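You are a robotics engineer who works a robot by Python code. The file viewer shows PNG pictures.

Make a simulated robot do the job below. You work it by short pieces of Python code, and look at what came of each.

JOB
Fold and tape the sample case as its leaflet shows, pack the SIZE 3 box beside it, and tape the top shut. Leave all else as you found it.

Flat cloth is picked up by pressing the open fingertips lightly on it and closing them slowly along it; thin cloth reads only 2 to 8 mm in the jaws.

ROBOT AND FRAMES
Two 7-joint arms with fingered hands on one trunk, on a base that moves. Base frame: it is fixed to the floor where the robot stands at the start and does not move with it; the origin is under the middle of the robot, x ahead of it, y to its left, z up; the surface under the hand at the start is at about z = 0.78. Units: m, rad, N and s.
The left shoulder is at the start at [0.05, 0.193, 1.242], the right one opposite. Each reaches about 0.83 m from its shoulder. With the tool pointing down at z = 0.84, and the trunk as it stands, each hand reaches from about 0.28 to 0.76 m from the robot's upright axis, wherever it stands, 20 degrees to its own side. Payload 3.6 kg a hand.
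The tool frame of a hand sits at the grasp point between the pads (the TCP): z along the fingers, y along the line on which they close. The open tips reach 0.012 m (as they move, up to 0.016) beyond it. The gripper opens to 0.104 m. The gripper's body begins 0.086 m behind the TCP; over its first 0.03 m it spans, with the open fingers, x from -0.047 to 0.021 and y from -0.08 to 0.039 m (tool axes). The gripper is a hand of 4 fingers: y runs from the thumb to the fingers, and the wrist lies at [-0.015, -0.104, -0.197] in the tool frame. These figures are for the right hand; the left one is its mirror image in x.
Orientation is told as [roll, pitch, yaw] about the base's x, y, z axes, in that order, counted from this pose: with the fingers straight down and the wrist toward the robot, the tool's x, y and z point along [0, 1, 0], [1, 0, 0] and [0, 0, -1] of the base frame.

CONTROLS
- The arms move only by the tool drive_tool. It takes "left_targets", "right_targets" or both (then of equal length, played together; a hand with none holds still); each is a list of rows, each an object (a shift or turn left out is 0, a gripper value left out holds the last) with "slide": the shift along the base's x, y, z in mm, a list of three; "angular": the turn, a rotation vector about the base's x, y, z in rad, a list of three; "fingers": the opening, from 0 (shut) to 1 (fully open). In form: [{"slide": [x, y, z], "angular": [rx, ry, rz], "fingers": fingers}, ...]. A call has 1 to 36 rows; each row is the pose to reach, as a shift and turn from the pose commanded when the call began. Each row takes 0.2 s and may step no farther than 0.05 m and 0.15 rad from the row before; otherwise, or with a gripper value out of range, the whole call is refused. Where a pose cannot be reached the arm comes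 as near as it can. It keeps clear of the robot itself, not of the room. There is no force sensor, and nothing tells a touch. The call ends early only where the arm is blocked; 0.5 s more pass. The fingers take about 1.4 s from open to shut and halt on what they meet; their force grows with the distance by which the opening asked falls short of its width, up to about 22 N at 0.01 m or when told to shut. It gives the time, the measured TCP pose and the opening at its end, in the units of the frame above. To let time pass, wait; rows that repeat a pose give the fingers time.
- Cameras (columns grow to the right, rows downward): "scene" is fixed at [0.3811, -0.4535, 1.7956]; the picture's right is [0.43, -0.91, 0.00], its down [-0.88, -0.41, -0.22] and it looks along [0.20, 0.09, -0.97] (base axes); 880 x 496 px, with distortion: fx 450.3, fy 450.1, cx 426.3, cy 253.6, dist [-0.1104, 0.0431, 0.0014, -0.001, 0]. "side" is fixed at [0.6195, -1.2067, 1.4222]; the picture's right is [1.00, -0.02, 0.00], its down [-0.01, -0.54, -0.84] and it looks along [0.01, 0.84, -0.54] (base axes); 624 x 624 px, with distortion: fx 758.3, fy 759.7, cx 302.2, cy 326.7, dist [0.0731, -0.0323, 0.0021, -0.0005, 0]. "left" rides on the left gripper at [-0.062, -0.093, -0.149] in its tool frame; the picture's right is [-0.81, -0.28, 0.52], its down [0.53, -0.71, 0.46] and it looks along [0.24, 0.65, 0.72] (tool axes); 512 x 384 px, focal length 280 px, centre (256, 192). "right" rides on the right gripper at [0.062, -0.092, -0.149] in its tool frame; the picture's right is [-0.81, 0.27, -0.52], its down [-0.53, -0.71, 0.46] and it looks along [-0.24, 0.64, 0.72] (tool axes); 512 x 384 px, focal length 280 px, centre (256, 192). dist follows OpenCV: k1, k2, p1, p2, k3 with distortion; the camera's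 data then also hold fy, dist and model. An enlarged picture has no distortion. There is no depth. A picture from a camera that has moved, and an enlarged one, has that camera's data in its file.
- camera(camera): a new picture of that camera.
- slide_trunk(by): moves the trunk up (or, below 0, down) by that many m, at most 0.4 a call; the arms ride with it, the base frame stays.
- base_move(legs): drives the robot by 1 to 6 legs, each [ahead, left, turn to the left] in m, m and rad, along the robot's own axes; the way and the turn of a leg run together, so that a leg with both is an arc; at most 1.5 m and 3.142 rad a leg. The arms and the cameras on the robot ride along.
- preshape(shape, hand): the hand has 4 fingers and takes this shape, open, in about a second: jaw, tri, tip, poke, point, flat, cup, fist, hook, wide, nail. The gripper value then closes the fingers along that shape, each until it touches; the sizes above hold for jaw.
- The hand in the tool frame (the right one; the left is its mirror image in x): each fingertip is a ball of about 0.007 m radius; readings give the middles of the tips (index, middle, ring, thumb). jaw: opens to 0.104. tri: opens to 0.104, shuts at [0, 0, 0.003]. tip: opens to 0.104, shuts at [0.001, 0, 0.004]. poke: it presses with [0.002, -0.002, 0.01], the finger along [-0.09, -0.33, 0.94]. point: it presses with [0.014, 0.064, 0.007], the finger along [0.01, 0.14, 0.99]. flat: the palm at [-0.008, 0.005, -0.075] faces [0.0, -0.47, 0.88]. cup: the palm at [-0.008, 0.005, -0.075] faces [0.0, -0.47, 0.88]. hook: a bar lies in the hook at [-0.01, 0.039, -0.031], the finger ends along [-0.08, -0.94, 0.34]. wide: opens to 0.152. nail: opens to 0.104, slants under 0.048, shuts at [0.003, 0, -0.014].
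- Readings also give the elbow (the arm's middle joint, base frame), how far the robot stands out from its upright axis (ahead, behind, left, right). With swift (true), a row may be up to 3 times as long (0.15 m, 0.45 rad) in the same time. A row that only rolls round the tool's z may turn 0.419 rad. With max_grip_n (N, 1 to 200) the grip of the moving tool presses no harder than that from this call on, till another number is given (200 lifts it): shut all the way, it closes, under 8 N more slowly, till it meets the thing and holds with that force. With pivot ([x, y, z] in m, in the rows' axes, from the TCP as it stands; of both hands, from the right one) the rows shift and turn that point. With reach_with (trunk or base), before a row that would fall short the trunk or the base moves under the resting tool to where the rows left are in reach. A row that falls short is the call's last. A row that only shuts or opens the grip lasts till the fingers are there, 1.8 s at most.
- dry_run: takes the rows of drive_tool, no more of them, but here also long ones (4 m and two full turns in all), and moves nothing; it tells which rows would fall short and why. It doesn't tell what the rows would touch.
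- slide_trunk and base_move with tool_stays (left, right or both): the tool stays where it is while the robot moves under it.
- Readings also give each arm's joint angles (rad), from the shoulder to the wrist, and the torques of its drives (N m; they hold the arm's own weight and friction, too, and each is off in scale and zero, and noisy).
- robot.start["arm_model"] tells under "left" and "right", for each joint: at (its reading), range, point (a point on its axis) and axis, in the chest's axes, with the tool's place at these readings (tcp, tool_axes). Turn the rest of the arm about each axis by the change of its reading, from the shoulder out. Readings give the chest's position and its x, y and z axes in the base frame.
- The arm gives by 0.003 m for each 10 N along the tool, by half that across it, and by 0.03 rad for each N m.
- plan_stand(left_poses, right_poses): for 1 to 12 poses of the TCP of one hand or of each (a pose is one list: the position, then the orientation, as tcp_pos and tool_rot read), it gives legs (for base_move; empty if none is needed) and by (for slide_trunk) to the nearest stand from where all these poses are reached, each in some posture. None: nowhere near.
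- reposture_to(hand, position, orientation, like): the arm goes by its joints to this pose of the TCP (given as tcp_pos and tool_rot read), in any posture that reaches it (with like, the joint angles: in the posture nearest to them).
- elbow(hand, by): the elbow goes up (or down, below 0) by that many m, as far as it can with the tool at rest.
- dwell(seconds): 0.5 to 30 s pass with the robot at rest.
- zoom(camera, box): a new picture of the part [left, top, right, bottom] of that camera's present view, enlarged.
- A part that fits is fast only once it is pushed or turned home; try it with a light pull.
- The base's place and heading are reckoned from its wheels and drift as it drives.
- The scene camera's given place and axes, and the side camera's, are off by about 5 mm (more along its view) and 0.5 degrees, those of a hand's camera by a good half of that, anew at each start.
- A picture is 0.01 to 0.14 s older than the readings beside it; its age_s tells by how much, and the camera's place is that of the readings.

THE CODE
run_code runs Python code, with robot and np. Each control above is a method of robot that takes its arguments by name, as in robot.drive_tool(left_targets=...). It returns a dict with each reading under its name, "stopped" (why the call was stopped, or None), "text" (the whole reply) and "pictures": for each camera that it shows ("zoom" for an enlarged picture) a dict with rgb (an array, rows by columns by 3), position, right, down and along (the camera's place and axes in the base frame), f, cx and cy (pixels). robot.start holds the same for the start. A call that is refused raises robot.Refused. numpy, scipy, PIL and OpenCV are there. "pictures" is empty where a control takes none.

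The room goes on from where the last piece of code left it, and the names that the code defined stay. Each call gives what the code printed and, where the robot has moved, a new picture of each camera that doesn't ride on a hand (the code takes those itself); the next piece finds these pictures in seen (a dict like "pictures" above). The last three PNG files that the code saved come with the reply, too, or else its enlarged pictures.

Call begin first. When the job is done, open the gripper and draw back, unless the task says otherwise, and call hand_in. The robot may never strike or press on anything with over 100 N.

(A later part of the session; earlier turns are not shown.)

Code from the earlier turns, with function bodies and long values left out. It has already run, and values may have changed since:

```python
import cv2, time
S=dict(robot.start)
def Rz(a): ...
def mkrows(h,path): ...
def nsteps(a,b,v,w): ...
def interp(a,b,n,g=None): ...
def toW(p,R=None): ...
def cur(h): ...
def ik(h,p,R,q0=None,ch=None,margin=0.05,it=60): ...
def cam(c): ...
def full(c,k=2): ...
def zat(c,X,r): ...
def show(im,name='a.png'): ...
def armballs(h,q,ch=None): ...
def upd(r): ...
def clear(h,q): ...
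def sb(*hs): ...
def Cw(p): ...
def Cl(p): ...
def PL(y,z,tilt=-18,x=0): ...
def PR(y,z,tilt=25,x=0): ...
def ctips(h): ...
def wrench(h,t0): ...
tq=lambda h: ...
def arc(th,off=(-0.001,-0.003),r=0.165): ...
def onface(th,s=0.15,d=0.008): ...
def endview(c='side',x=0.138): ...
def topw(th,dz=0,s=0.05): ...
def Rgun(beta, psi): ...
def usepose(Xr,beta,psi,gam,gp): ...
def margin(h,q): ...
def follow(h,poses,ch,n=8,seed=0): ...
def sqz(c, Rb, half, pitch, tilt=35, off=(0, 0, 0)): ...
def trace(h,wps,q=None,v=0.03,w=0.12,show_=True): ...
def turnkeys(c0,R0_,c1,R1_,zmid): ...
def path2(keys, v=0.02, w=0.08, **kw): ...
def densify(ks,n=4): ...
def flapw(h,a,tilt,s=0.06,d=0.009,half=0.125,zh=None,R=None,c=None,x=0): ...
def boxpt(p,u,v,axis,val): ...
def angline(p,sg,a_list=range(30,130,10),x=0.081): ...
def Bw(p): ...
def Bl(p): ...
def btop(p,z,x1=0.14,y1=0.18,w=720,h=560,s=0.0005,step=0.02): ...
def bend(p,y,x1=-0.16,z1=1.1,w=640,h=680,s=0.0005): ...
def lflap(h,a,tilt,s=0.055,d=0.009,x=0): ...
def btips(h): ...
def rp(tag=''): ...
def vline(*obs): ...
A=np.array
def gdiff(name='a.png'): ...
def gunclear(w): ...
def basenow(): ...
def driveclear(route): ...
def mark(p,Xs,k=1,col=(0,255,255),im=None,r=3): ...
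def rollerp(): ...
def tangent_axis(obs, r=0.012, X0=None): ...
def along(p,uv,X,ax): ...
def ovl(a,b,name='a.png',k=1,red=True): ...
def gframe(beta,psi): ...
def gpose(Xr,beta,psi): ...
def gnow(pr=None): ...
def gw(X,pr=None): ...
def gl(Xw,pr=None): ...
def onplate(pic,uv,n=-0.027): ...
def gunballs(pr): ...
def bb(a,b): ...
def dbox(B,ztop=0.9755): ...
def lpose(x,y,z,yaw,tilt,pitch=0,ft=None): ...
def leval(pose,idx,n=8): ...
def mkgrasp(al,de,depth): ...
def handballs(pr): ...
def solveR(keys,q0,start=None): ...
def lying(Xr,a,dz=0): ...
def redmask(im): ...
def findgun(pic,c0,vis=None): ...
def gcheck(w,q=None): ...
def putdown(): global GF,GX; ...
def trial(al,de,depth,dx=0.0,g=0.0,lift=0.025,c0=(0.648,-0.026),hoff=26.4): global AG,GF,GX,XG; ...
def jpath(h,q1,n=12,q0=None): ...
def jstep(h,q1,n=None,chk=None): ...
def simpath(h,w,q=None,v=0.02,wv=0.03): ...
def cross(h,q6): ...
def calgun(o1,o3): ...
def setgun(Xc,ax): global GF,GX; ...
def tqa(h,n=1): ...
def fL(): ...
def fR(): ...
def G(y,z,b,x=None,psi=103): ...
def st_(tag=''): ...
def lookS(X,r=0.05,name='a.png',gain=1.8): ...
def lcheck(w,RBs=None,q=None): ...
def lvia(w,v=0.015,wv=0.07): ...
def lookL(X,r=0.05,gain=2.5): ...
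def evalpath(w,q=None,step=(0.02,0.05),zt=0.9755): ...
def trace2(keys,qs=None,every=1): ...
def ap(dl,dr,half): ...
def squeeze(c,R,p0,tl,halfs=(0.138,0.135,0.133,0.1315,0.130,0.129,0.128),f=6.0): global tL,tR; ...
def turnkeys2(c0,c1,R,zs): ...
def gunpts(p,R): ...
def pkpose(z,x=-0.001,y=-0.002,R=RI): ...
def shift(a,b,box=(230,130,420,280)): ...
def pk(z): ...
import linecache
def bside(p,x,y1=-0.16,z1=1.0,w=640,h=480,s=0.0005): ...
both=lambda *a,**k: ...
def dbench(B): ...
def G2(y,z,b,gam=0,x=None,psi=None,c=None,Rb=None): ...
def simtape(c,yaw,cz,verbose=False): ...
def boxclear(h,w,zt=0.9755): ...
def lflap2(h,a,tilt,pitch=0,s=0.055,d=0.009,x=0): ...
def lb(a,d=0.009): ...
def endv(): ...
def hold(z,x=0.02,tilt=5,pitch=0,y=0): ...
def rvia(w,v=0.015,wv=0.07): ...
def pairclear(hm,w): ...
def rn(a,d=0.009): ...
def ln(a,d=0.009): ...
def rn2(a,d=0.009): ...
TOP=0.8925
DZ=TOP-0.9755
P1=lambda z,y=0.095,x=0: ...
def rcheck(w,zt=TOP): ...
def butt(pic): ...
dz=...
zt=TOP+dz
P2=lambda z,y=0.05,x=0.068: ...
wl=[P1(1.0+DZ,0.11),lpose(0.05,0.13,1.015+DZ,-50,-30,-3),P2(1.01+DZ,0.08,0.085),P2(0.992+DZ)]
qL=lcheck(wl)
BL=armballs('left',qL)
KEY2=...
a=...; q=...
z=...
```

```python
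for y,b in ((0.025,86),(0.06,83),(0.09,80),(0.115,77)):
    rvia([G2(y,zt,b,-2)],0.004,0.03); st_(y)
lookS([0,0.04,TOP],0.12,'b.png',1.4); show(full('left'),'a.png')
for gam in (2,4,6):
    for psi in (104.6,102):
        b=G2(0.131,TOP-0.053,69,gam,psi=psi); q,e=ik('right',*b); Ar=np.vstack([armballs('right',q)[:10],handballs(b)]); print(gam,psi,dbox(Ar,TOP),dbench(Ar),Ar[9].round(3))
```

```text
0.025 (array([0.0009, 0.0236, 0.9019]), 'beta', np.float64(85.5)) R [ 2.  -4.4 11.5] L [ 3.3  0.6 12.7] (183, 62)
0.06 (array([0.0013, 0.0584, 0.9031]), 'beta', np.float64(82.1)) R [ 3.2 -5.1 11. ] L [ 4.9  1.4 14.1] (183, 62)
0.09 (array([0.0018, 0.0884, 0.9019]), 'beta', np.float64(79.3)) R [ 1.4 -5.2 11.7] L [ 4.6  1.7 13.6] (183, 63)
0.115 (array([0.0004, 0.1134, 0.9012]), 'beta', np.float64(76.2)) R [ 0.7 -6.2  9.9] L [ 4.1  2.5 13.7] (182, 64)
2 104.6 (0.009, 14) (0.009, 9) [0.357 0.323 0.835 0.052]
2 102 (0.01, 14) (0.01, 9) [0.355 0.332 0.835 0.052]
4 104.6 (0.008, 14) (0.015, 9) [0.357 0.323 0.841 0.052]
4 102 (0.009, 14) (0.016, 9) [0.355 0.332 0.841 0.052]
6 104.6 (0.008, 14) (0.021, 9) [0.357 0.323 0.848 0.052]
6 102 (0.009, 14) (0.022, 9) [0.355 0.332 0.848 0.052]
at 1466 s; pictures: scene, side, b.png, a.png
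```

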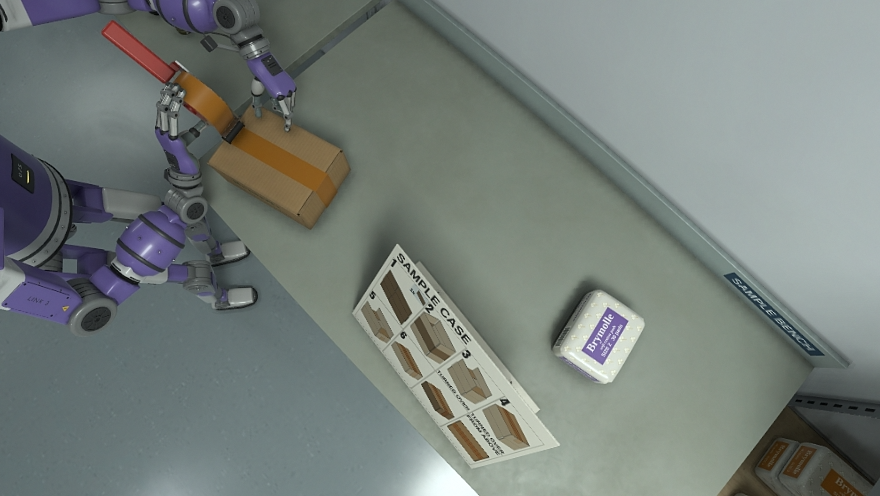

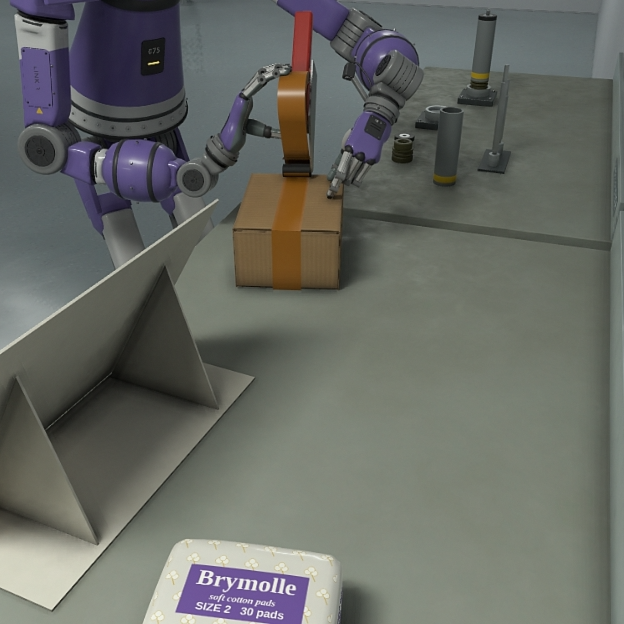

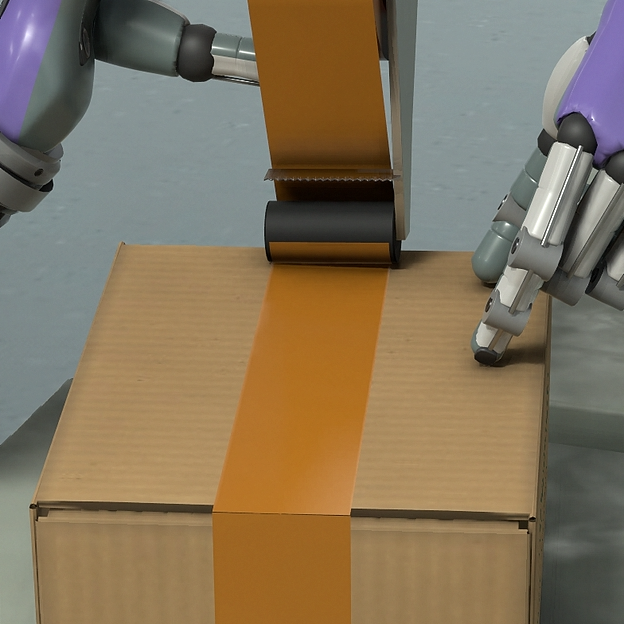

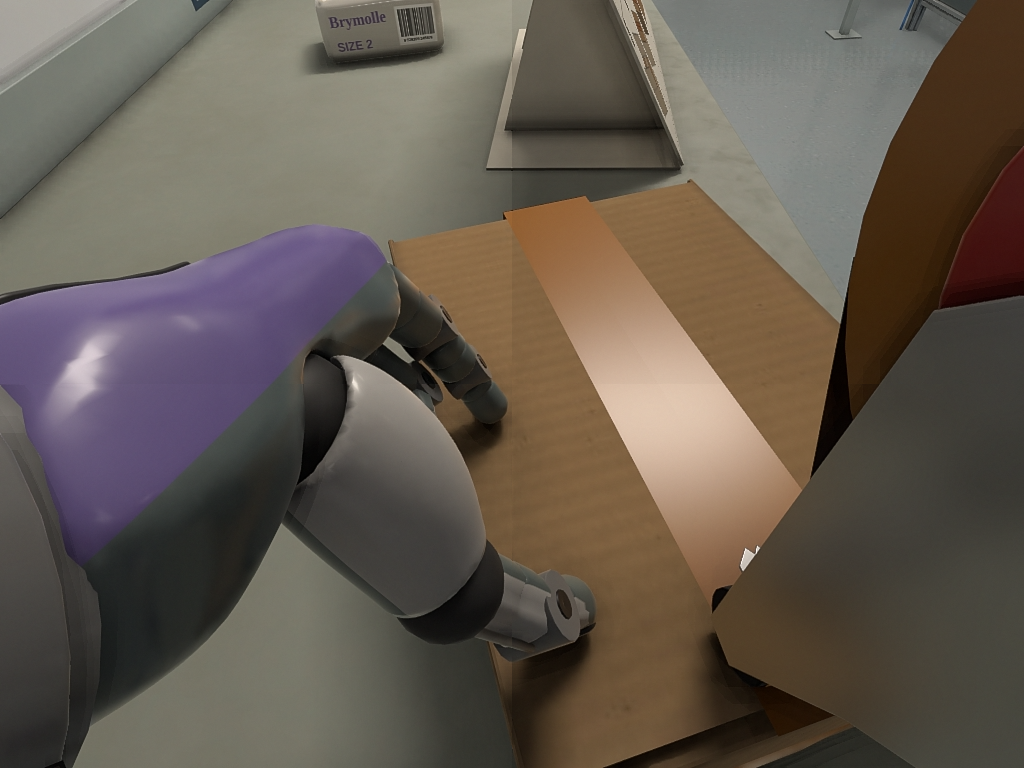

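```python
XO=0.0
for y,z,b,gam in ((0.124,zt,75,-2),(0.132,TOP+0.005,72,-2),(0.140,TOP+0.001,70,-1),(0.148,TOP-0.0115,69,0)):
    rvia([G2(y,z,b,gam)],0.003,0.03); st_((y,round(z-TOP,4)))
rvia([G2(0.149,TOP-0.0115,69,0)],0.003); upd(robot.dwell(seconds=0.5)); st_(); tR=tq('right')
for y in (0.143,0.140,0.137,0.135,0.133,0.131,0.129):
    rvia([G2(y,TOP-0.0115,69,0)],0.002); st_(y)
    if fR()[1]>6: break
ye=y; show(full('left'),'a.png'); show(zat('scene',Bw([0,0.1,TOP]),0.1),'b.png')
```

```text
(0.124, 0.0055) (array([0.001 , 0.1232, 0.9023]), 'beta', np.float64(74.1)) R [ 1.9 -5.9  9. ] L [ 4.5  1.8 14.4] (184, 64)
(0.132, 0.005) (array([0.0009, 0.1325, 0.8983]), 'beta', np.float64(72.1)) R [-0.  -4.6  1.4] L [ 3.8  3.  14.3] (188, 60)
(0.14, 0.001) (array([0.0012, 0.1429, 0.8928]), 'beta', np.float64(70.4)) R [ 0.5 -5.2  0.8] L [ 3.7  2.9 14.9] (182, 59)
(0.148, -0.0115) (array([0.    , 0.1479, 0.8791]), 'beta', np.float64(69.0)) R [-0.6 -6.6 -0.6] L [ 3.5  2.3 14.5] (181, 62)
 (array([-0.0002,  0.1482,  0.8796]), 'beta', np.float64(69.0)) R [-0.3 -6.2 -0.6] L [ 3.4 -0.2 13.5] (183, 62)
0.143 (array([0.0007, 0.1445, 0.8801]), 'beta', np.float64(69.0)) R [0.2 0.5 0.4] L [ 3.4  0.9 14.3] (184, 61)
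0.14 (array([0.0005, 0.1422, 0.88  ]), 'beta', np.float64(69.3)) R [0.8 1.7 0.3] L [ 3.4  1.6 14.8] (185, 60)
0.137 (array([0.0016, 0.1385, 0.8814]), 'beta', np.float64(69.0)) R [-1.1  2.7  0.1] L [ 3.7  2.2 14.5] (188, 57)
0.135 (array([0.0015, 0.1384, 0.8804]), 'beta', np.float64(69.4)) R [0.3 4.7 0.3] L [ 3.3  1.5 14.4] (188, 56)
0.133 (array([0.    , 0.1362, 0.88  ]), 'beta', np.float64(69.7)) R [-0.8  5.   0.2] L [ 2.4  1.1 13.7] (188, 55)
0.131 (array([0.0012, 0.1361, 0.8809]), 'beta', np.float64(69.8)) R [-1.5  6.3  0.3] L [ 2.3 -0.4 13.8] (189, 55)
at 1478 s; pictures: scene, side, a.png, b.png
```

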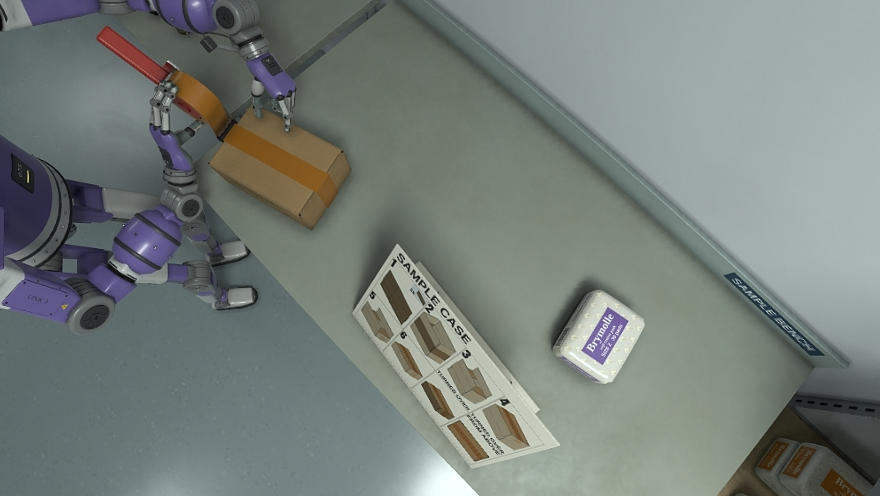

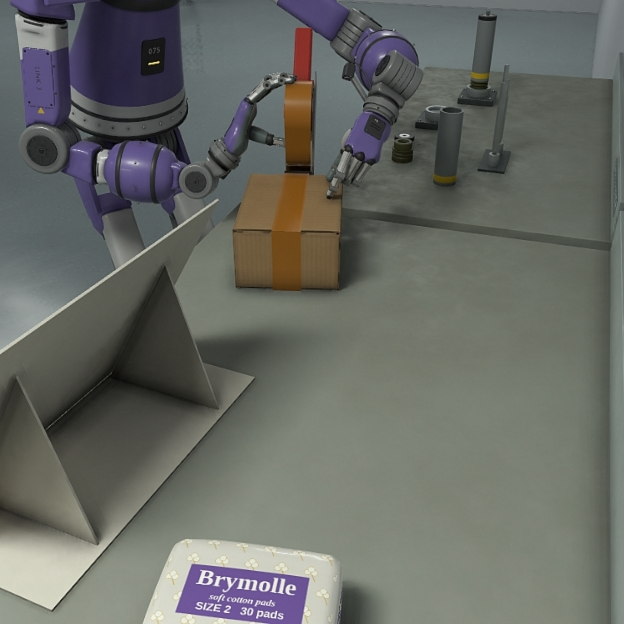

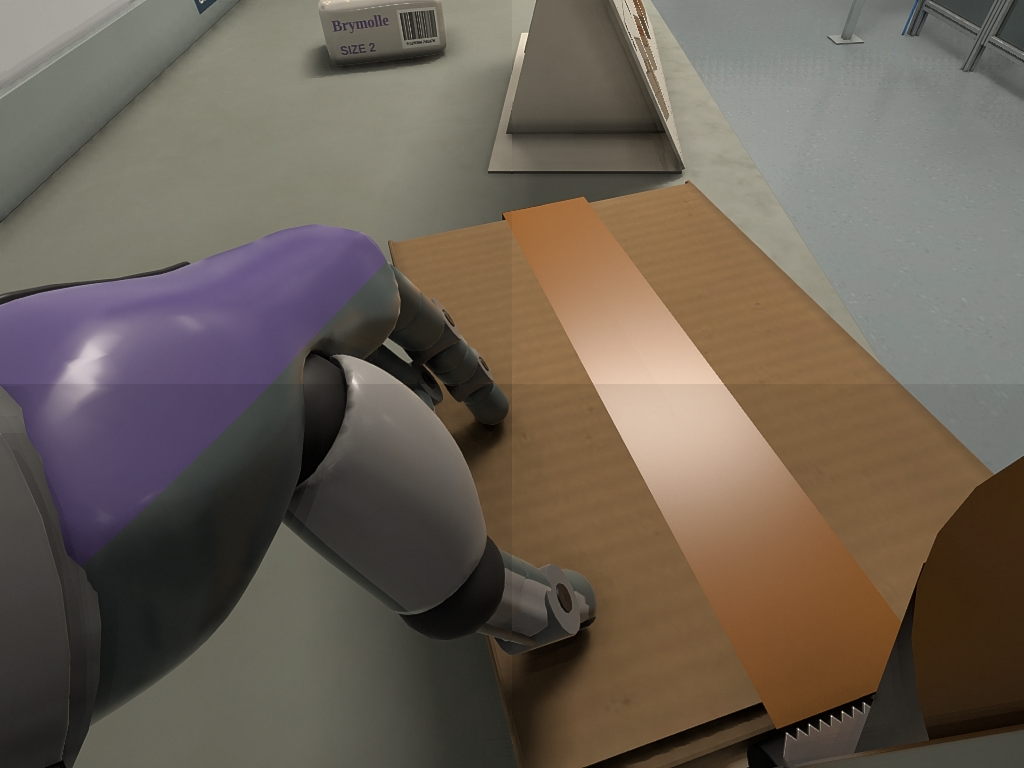

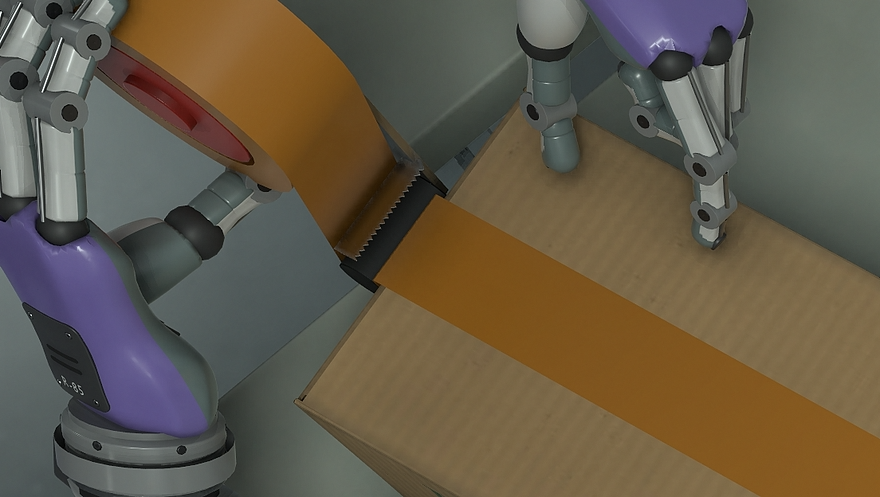

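```python
ye=0.130; rvia([G2(ye,TOP-0.0115,69,0)],0.002); st_()
for dz,gam in ((-0.0195,1),(-0.0275,2),(-0.0355,3),(-0.0435,4),(-0.053,4.5)):
    rvia([G2(ye,TOP+dz,69,gam)],0.003,0.03); st_(dz)
    for k in range(2):
        if fR()[1]<6.0: ye-=0.0013; rvia([G2(ye,TOP+dz,69,gam)],0.002); st_((ye,dz))
show(full('left'),'a.png'); show(zat('scene',Bw([-0.05,0.12,TOP]),0.13),'b.png'); lookS([-0.15,0.12,0.86],0.12,'c.png',1.3)
```

```text
(array([0.0011, 0.1361, 0.8803]), 'beta', np.float64(70.0)) R [-1.9  6.9  0.7] L [ 2.1 -0.2 14.4] (189, 55)
-0.0195 (array([0.0009, 0.1362, 0.8722]), 'beta', np.float64(70.3)) R [-0.5  7.4  1.1] L [ 1.4 -1.3 13.8] (188, 53)
-0.0275 (array([0.0005, 0.1354, 0.8651]), 'beta', np.float64(70.2)) R [-1.3  7.3  1. ] L [ 1.3 -0.9 14.2] (189, 54)
-0.0355 (array([0.0017, 0.1351, 0.8558]), 'beta', np.float64(70.2)) R [-0.3  7.4  0.5] L [ 1.8 -2.9 14.2] (188, 54)
-0.0435 (array([0.0009, 0.1356, 0.8479]), 'beta', np.float64(70.0)) R [-0.5  7.3  0.8] L [ 1.4 -2.1 13.7] (188, 54)
-0.053 (array([0.0011, 0.1358, 0.8391]), 'beta', np.float64(70.1)) R [-1.7  7.   0.7] L [ 2.1 -1.9 14.3] (188, 54)
at 1484 s; pictures: scene, side, a.png, b.png, c.png
```

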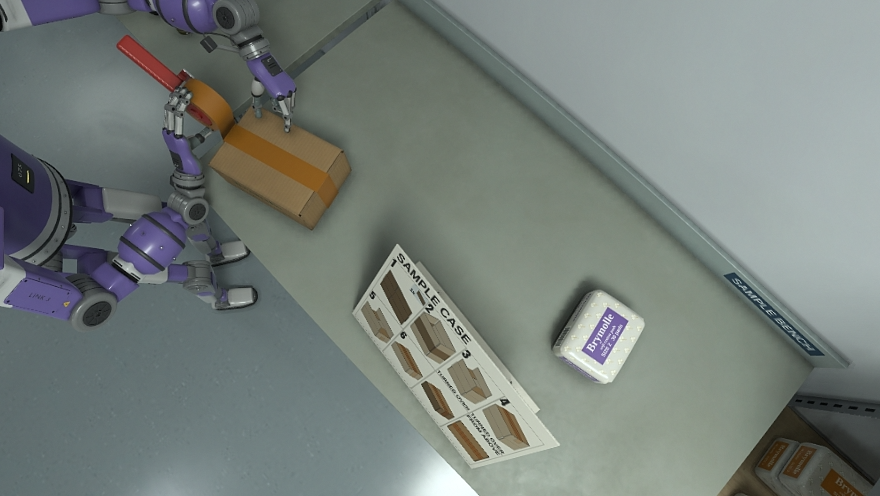

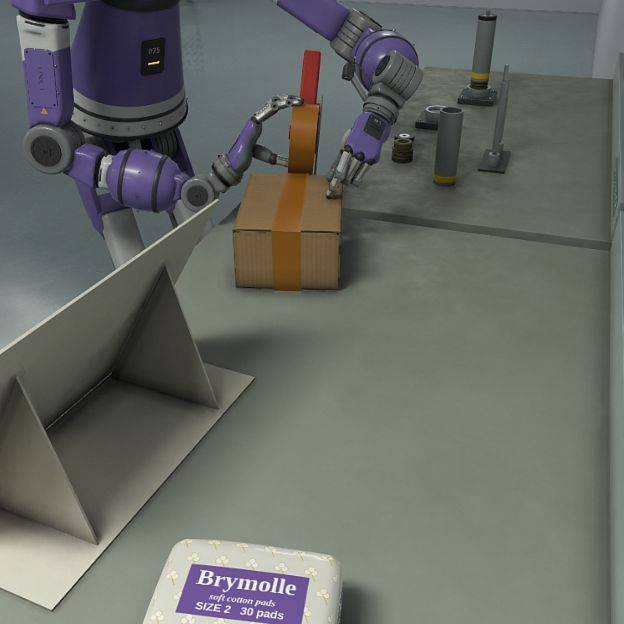

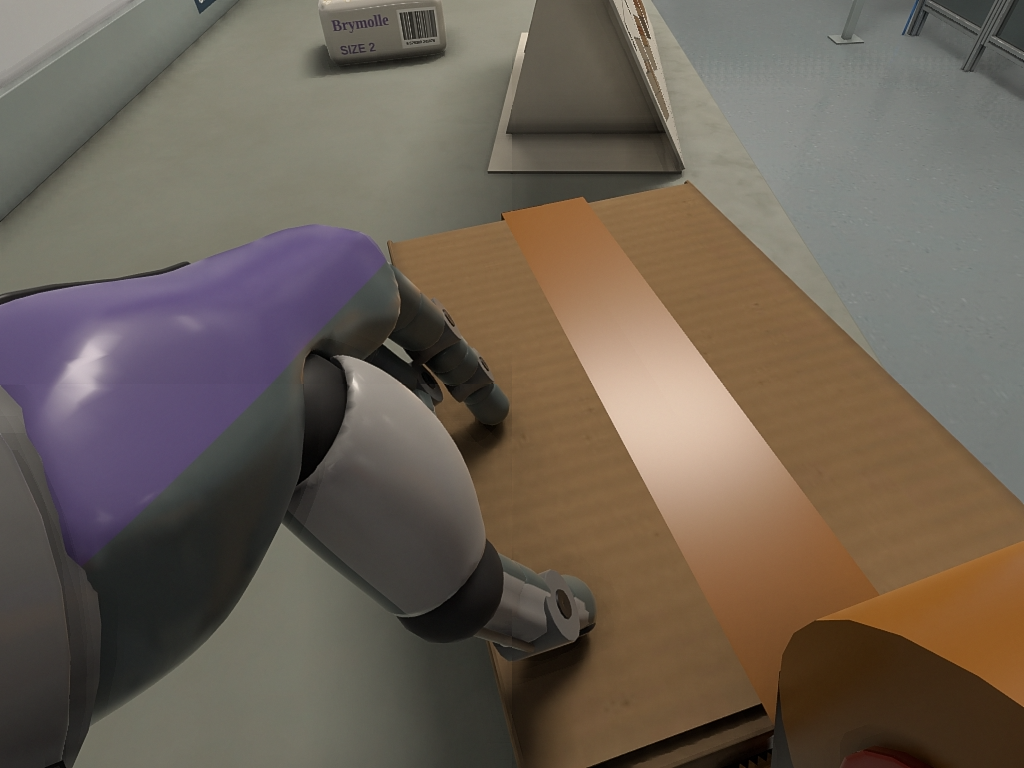

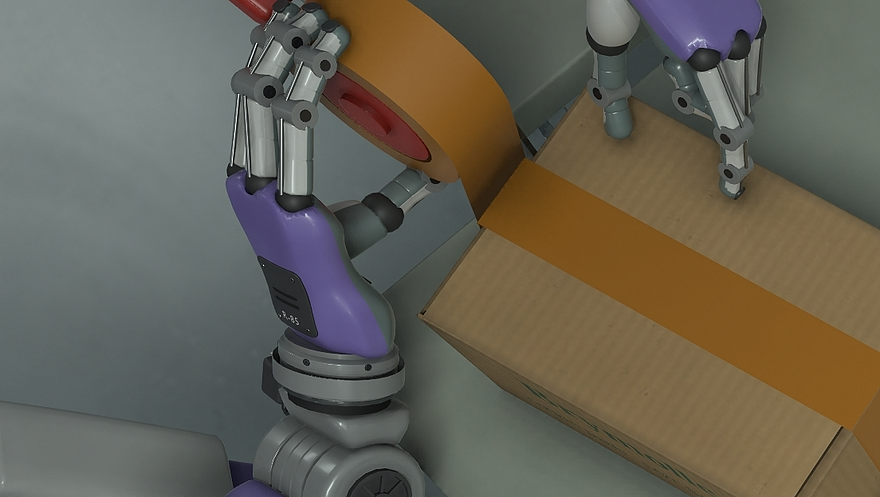

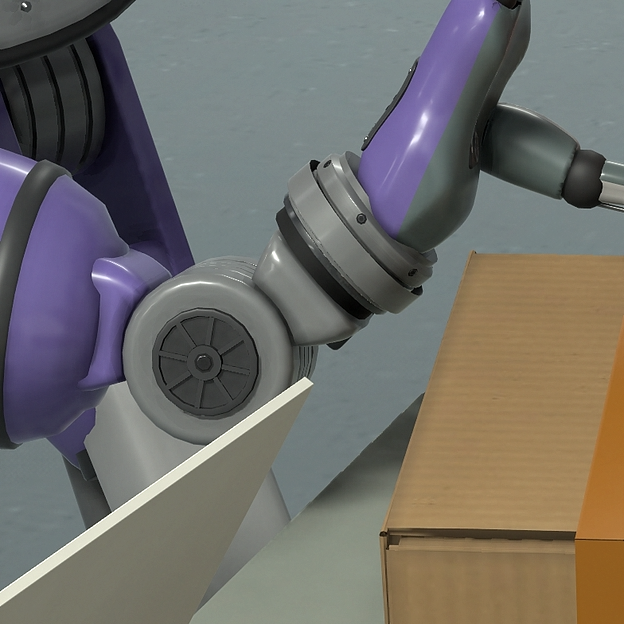

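```python
rvia([G2(0.155,TOP-0.053,69,4.5)],0.004); st_()
wl=[P2(1.0+DZ),lpose(0.13,0.12,1.0+DZ,-90,-30,0),lpose(0.16,0.2,0.98+DZ,-100,-35,0)]; q=lcheck(wl); print(dbench(armballs('left',q)))
assert clear('left',q)>0.04
lvia(wl); sb('left')
pl=full('left'); show(np.clip(pl['rgb'].astype(float)*1.5,0,255).astype(np.uint8),'a.png'); show(cv2.resize(lookL([0,0.13,0.85],0.06,2.0),None,fx=1.6,fy=1.6),'b.png')
```

```text
(array([0.0024, 0.1552, 0.8393]), 'beta', np.float64(68.8)) R [ 0.1 -0.3 -0.3] L [ 1.7 -1.4 14.6] (183, 61)
[ 1.18  0.72 -0.9   1.55  1.61 -1.06 -0.11] 0.0 0.01 right,leaf/tall [0.033 0.14 ] el [0.11 0.44 1.07]
[ 1.13  0.87 -0.81  1.47  1.79 -1.16 -0.36] 0.0 0.05 right,leaf/tall [0.046 0.113] el [0.12 0.48 1.09]
[ 1.1   0.9  -0.77  1.23  1.97 -1.43 -0.73] 0.0 0.08 right,leaf/tall [0.077 0.073] el [0.12 0.5  1.09]
(0.101, 14)
left p [0.6777 0.4778 0.9001] err mm [-0.2  0.   0.3] rot err [-0.1 -0.2  0.4] open 0.0632 q [1.089, 0.908, -0.763, 1.237, 1.963, -1.422, -0.723] el [0.558 0.756 1.091]
t 1490.5 base [0.163 0.504] -31.6 chest [0.191 0.482 1.243] bow 21.5 trunk [-0.463, 0.073]
clearance L,R 0.074 0.322
at 1491 s; pictures: scene, side, a.png, b.png
```

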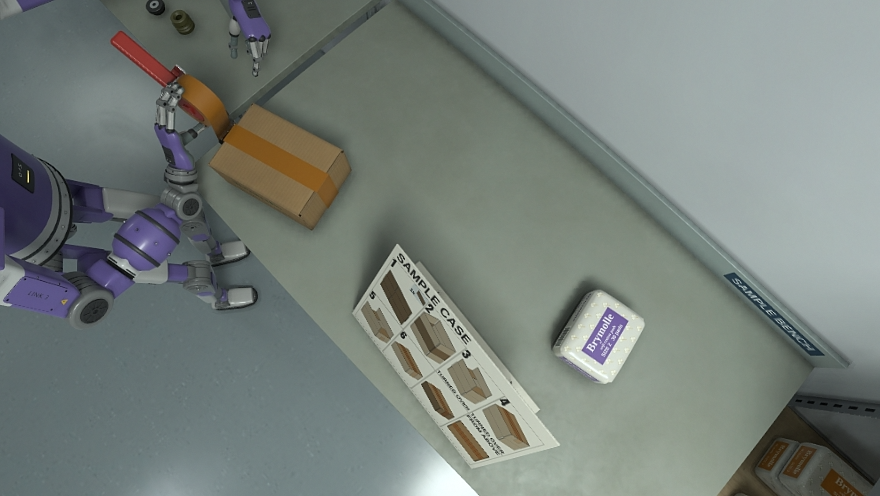

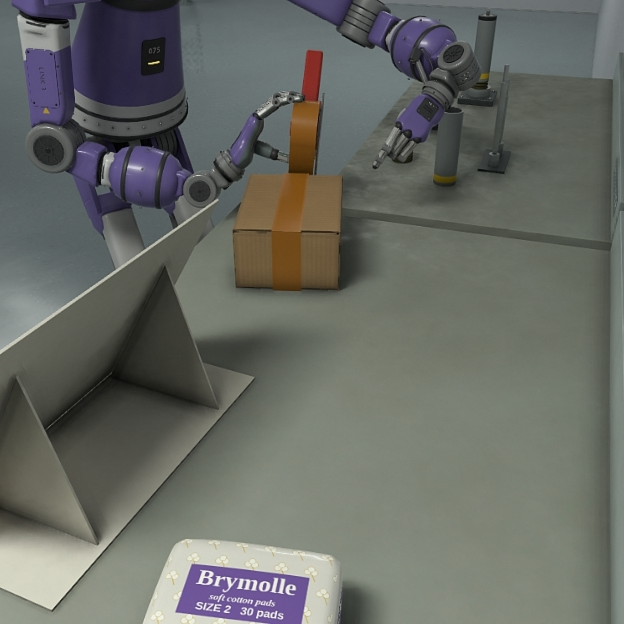

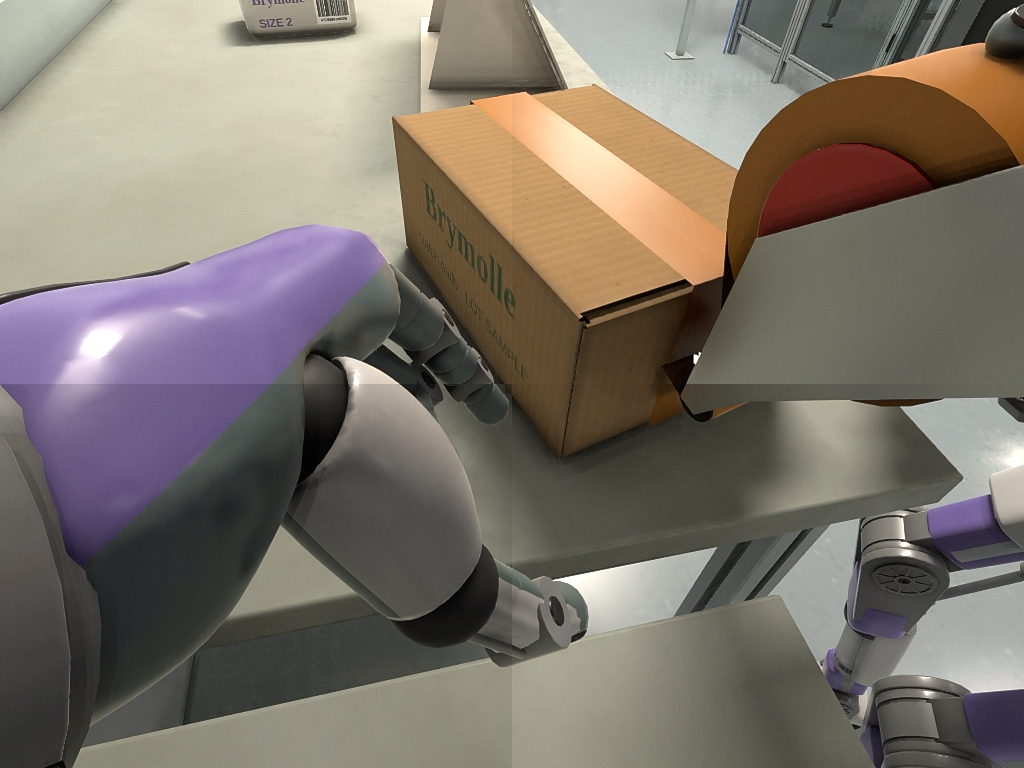

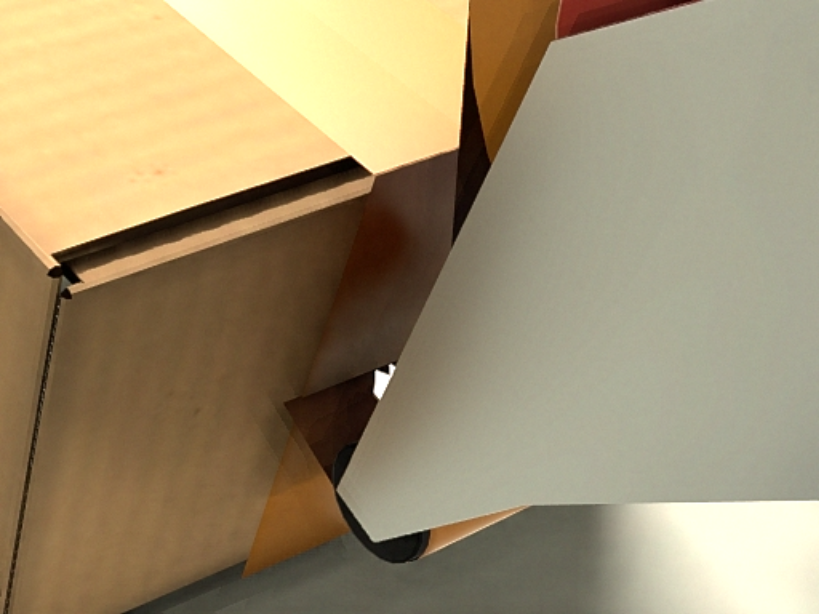

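```python
show(np.clip(bend(pl,0.1255,x1=-0.10,z1=0.92,w=400,h=300)*1.8,0,255).astype(np.uint8),'b.png')
ks=((0.166,-0.053,88),(0.196,-0.058,100),(0.226,-0.065,112)); rcheck([G2(y,TOP+z,b,4.5) for y,z,b in ks])
ims=[]; s0=zat('scene',Bw([0,0,TOP]),0.16)
for y,z,b in ks:
    rvia([G2(y,TOP+z,b,4.5)],0.006,0.05); st_((y,z,b)); ims.append(lookL([0,0.16,0.85],0.08,1.8))
show(np.hstack(ims),'a.png'); show(btop(zat('scene',Bw([0,0,TOP]),0.16),TOP),'c.png')
```

```text
[ 0.22  0.12 -0.73  1.58 -0.02  0.87  0.08] 0.0 0.52 leaf, gun:box,bench, arm:box,bench, left [0.326 0.023 0.044 0.017 0.019 0.089]
[ 0.15  0.05 -0.72  1.56  0.07  0.88  0.12] 0.0 0.45 leaf, gun:box,bench, arm:box,bench, left [0.326 0.023 0.041 0.02  0.022 0.104]
[ 0.09 -0.02 -0.71  1.52  0.15  0.89  0.16] 0.0 0.38 leaf, gun:box,bench, arm:box,bench, left [0.319 0.016 0.038 0.032 0.023 0.103]
(0.166, -0.053, 88) (array([-0.0003,  0.167 ,  0.8404]), 'beta', np.float64(87.9)) R [ 0.2 -2.4 -0.1] L [ 0.1 -3.8 -1.7] (184, 60)
(0.196, -0.058, 100) (array([0.0009, 0.1972, 0.8339]), 'beta', np.float64(100.3)) R [-0.  -3.9 -0.5] L [-0.2 -4.  -2.3] (182, 63)
(0.226, -0.065, 112) (array([0.0002, 0.2281, 0.8286]), 'beta', np.float64(112.2)) R [ 0.1 -3.8 -2.1] L [ 0.1 -3.6 -1.8] (182, 63)
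at 1496 s; pictures: scene, side, b.png, a.png, c.png
```

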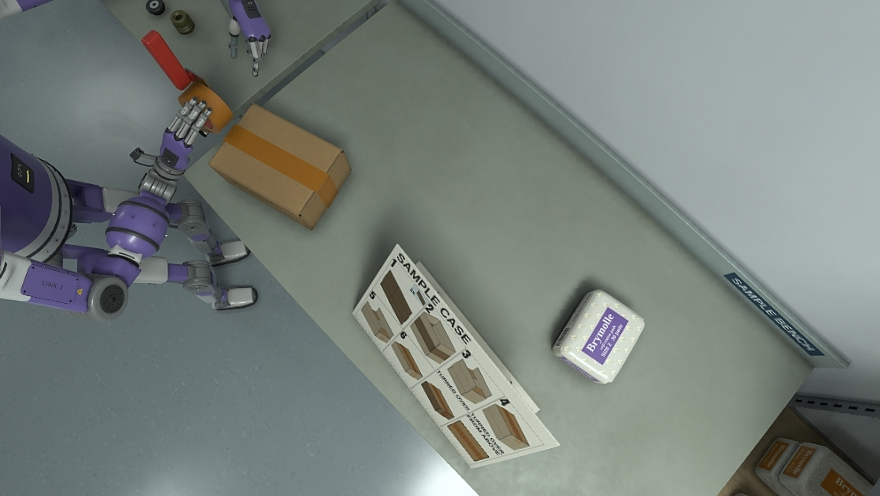

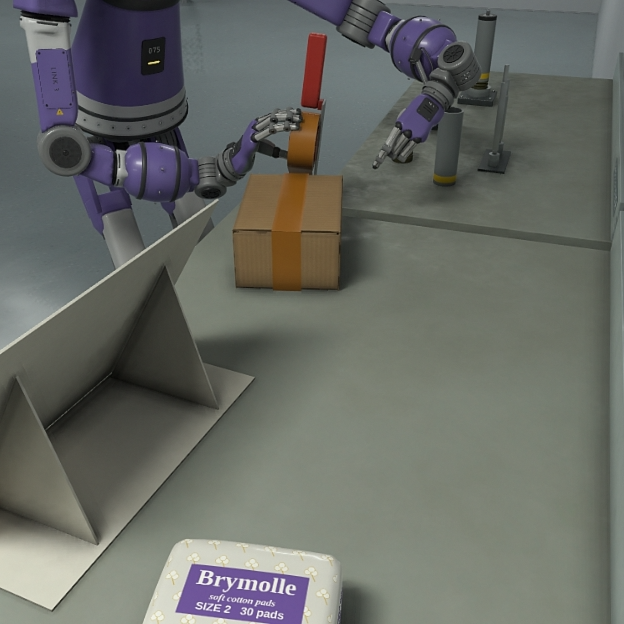

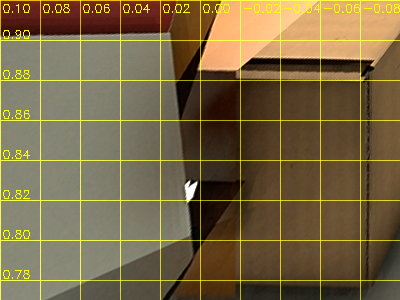

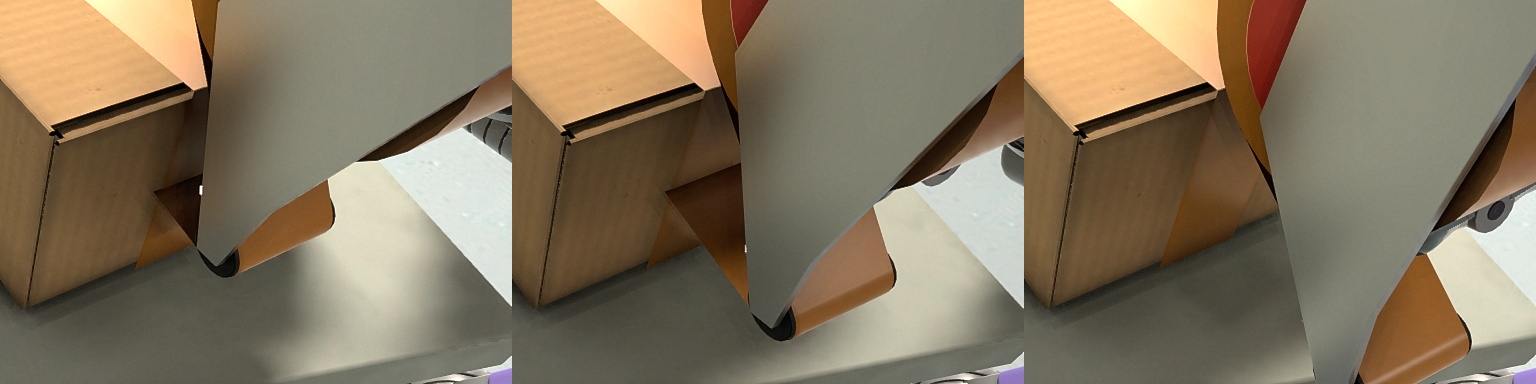

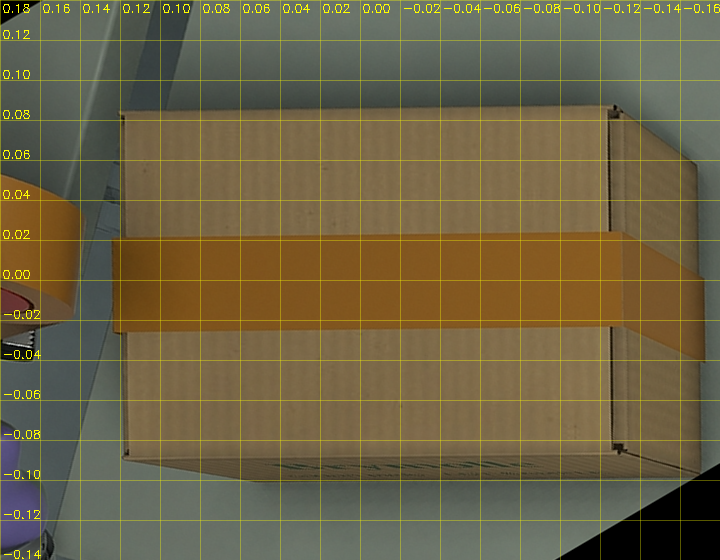

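```python
w=[G2(0.215,TOP-0.03,92,3),G2(0.205,TOP+0.06,88,0),G2(0.0,TOP+0.075,88,0),G2(-0.205,0.97,88,0)]; rcheck(w)
rvia(w,0.02,0.06); st_(); sb('right')
pl=full('left'); show(np.clip(pl['rgb'].astype(float)*1.4,0,255).astype(np.uint8),'a.png')
z=zat('left',Bw([0,0.125,0.84]),0.1); pd=zat('side',Bw([0,-0.1265,0.84]),0.11)
show(np.hstack([np.clip(bend(z,0.124,x1=-0.11,z1=0.92,w=440,h=320)*1.6,0,255).astype(np.uint8),np.clip(bend(pd,-0.129,x1=-0.11,z1=0.92,w=440,h=320)*1.5,0,255).astype(np.uint8)]),'b.png')
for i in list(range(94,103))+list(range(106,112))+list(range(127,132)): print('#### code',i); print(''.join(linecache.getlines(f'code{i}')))
```

```text
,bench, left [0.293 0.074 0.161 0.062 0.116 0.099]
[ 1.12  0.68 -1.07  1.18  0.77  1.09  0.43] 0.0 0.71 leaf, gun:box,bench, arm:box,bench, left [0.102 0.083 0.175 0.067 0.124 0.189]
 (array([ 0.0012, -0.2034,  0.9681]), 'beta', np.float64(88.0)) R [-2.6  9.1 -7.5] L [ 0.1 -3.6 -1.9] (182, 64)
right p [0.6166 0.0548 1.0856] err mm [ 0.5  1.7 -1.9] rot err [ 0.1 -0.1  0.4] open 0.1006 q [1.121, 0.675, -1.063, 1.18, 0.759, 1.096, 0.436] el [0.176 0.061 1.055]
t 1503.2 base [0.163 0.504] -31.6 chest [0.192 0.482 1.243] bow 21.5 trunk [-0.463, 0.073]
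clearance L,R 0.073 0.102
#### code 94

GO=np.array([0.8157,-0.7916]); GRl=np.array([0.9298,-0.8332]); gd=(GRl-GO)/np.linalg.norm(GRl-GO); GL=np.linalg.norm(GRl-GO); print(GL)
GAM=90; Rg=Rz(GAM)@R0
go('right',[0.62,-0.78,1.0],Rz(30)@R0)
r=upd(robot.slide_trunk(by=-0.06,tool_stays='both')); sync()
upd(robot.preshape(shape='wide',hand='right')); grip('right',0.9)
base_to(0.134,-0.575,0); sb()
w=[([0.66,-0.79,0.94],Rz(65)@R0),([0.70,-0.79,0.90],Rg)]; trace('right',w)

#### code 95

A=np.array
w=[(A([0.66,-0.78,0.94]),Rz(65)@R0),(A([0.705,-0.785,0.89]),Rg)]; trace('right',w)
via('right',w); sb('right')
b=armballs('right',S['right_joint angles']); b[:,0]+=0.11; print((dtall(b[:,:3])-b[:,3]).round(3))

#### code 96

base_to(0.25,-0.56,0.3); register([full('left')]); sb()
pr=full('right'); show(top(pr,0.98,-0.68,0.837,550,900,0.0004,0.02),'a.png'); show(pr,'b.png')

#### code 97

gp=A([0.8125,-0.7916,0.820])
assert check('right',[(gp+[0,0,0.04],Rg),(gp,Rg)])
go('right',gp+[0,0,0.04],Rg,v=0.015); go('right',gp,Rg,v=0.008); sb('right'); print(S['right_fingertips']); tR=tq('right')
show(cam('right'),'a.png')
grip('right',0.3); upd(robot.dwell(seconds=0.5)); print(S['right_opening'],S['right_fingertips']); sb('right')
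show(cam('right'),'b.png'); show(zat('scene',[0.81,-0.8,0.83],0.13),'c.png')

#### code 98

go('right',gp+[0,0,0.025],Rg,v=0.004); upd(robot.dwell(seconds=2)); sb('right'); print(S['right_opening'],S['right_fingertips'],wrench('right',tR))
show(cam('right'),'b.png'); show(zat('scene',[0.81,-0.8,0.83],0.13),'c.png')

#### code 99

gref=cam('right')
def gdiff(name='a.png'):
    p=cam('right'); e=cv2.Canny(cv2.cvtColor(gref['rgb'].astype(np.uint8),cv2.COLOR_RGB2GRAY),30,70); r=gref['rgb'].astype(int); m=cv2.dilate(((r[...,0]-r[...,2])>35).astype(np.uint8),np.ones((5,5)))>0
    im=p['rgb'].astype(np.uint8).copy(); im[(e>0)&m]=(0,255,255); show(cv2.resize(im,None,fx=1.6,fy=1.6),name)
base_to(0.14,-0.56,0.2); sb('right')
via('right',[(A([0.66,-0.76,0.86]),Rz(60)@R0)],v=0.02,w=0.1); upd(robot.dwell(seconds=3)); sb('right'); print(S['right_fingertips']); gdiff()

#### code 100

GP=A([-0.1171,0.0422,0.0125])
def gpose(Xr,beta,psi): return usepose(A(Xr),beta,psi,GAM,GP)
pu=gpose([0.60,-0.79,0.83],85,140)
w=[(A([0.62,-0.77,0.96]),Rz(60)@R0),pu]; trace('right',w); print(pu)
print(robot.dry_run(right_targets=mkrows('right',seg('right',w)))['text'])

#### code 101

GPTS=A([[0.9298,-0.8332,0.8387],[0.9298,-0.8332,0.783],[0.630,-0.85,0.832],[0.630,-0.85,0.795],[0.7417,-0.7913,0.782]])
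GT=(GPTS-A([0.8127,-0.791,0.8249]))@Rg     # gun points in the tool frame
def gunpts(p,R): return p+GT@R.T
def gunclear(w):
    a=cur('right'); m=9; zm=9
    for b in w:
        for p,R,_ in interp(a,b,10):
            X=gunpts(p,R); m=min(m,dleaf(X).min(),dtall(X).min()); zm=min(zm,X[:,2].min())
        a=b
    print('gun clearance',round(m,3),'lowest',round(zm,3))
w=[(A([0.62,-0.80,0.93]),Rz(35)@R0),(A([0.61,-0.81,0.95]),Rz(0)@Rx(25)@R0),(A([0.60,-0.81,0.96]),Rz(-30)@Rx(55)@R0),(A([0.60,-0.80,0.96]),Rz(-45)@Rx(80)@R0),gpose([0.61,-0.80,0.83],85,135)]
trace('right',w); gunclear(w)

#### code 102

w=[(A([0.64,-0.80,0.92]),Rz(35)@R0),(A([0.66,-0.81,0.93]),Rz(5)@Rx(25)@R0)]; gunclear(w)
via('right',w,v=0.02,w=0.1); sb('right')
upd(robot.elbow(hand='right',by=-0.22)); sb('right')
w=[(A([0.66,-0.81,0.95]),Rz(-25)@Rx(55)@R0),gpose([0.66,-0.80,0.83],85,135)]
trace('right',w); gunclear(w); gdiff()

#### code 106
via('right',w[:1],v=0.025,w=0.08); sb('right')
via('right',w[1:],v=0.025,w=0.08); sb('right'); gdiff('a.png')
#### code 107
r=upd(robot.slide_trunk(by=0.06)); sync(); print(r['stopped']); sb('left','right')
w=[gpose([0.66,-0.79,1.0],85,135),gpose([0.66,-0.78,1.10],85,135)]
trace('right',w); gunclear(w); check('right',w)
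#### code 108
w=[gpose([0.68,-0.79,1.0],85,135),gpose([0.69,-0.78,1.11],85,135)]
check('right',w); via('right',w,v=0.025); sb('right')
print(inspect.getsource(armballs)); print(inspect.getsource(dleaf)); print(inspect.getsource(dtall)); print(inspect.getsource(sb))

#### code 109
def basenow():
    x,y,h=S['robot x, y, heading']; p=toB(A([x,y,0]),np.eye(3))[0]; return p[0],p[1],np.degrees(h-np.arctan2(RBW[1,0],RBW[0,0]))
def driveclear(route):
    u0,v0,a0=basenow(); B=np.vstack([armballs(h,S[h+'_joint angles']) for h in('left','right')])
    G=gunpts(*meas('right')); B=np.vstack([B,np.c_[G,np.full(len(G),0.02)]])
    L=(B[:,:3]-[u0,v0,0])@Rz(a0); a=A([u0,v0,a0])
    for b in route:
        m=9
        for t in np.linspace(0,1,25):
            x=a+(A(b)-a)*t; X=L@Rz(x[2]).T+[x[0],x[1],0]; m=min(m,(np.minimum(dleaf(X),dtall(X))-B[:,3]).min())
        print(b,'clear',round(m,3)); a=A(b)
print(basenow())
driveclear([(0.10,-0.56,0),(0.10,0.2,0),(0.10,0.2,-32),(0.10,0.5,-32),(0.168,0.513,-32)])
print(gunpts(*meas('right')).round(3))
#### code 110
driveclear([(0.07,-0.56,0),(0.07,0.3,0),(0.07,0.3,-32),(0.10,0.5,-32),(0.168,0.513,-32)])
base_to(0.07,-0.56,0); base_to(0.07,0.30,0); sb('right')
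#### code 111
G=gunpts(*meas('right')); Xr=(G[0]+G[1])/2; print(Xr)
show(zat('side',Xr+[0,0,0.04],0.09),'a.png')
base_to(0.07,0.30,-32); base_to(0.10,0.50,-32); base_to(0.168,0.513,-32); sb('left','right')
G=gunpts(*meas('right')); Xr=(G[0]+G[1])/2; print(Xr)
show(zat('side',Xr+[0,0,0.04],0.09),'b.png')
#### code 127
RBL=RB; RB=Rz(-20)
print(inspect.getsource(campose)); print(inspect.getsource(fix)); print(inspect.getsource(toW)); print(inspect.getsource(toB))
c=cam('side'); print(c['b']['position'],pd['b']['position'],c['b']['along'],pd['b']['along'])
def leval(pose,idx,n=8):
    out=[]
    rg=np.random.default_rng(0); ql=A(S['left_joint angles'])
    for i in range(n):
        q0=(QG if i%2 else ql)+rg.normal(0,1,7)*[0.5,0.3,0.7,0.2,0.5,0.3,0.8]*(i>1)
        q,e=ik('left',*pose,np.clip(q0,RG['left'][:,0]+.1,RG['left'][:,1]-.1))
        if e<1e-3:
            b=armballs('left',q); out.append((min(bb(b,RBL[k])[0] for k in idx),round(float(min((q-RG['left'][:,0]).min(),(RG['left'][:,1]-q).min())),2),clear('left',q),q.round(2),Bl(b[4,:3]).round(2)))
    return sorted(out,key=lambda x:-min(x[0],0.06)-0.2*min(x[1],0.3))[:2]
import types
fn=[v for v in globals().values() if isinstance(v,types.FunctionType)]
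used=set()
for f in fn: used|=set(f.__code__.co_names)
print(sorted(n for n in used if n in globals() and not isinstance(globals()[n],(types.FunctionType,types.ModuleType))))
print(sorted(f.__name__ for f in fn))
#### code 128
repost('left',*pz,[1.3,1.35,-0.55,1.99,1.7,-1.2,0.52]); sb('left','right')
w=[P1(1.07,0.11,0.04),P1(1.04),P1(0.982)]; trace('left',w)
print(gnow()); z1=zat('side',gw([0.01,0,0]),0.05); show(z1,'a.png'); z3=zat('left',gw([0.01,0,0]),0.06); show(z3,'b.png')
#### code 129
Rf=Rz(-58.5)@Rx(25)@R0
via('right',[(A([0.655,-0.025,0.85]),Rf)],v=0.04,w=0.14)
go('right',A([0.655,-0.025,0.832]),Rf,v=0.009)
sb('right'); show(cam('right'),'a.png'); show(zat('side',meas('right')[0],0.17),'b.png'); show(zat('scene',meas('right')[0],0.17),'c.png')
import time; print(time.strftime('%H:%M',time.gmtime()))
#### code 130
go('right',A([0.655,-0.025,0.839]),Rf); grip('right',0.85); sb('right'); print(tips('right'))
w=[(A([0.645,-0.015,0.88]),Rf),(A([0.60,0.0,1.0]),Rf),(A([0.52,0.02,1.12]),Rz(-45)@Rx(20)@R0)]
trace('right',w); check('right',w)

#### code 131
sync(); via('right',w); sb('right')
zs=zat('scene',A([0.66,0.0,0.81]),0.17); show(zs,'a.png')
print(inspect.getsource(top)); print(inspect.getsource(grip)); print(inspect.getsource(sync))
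at 1503 s; pictures: scene, side, a.png, b.png
```

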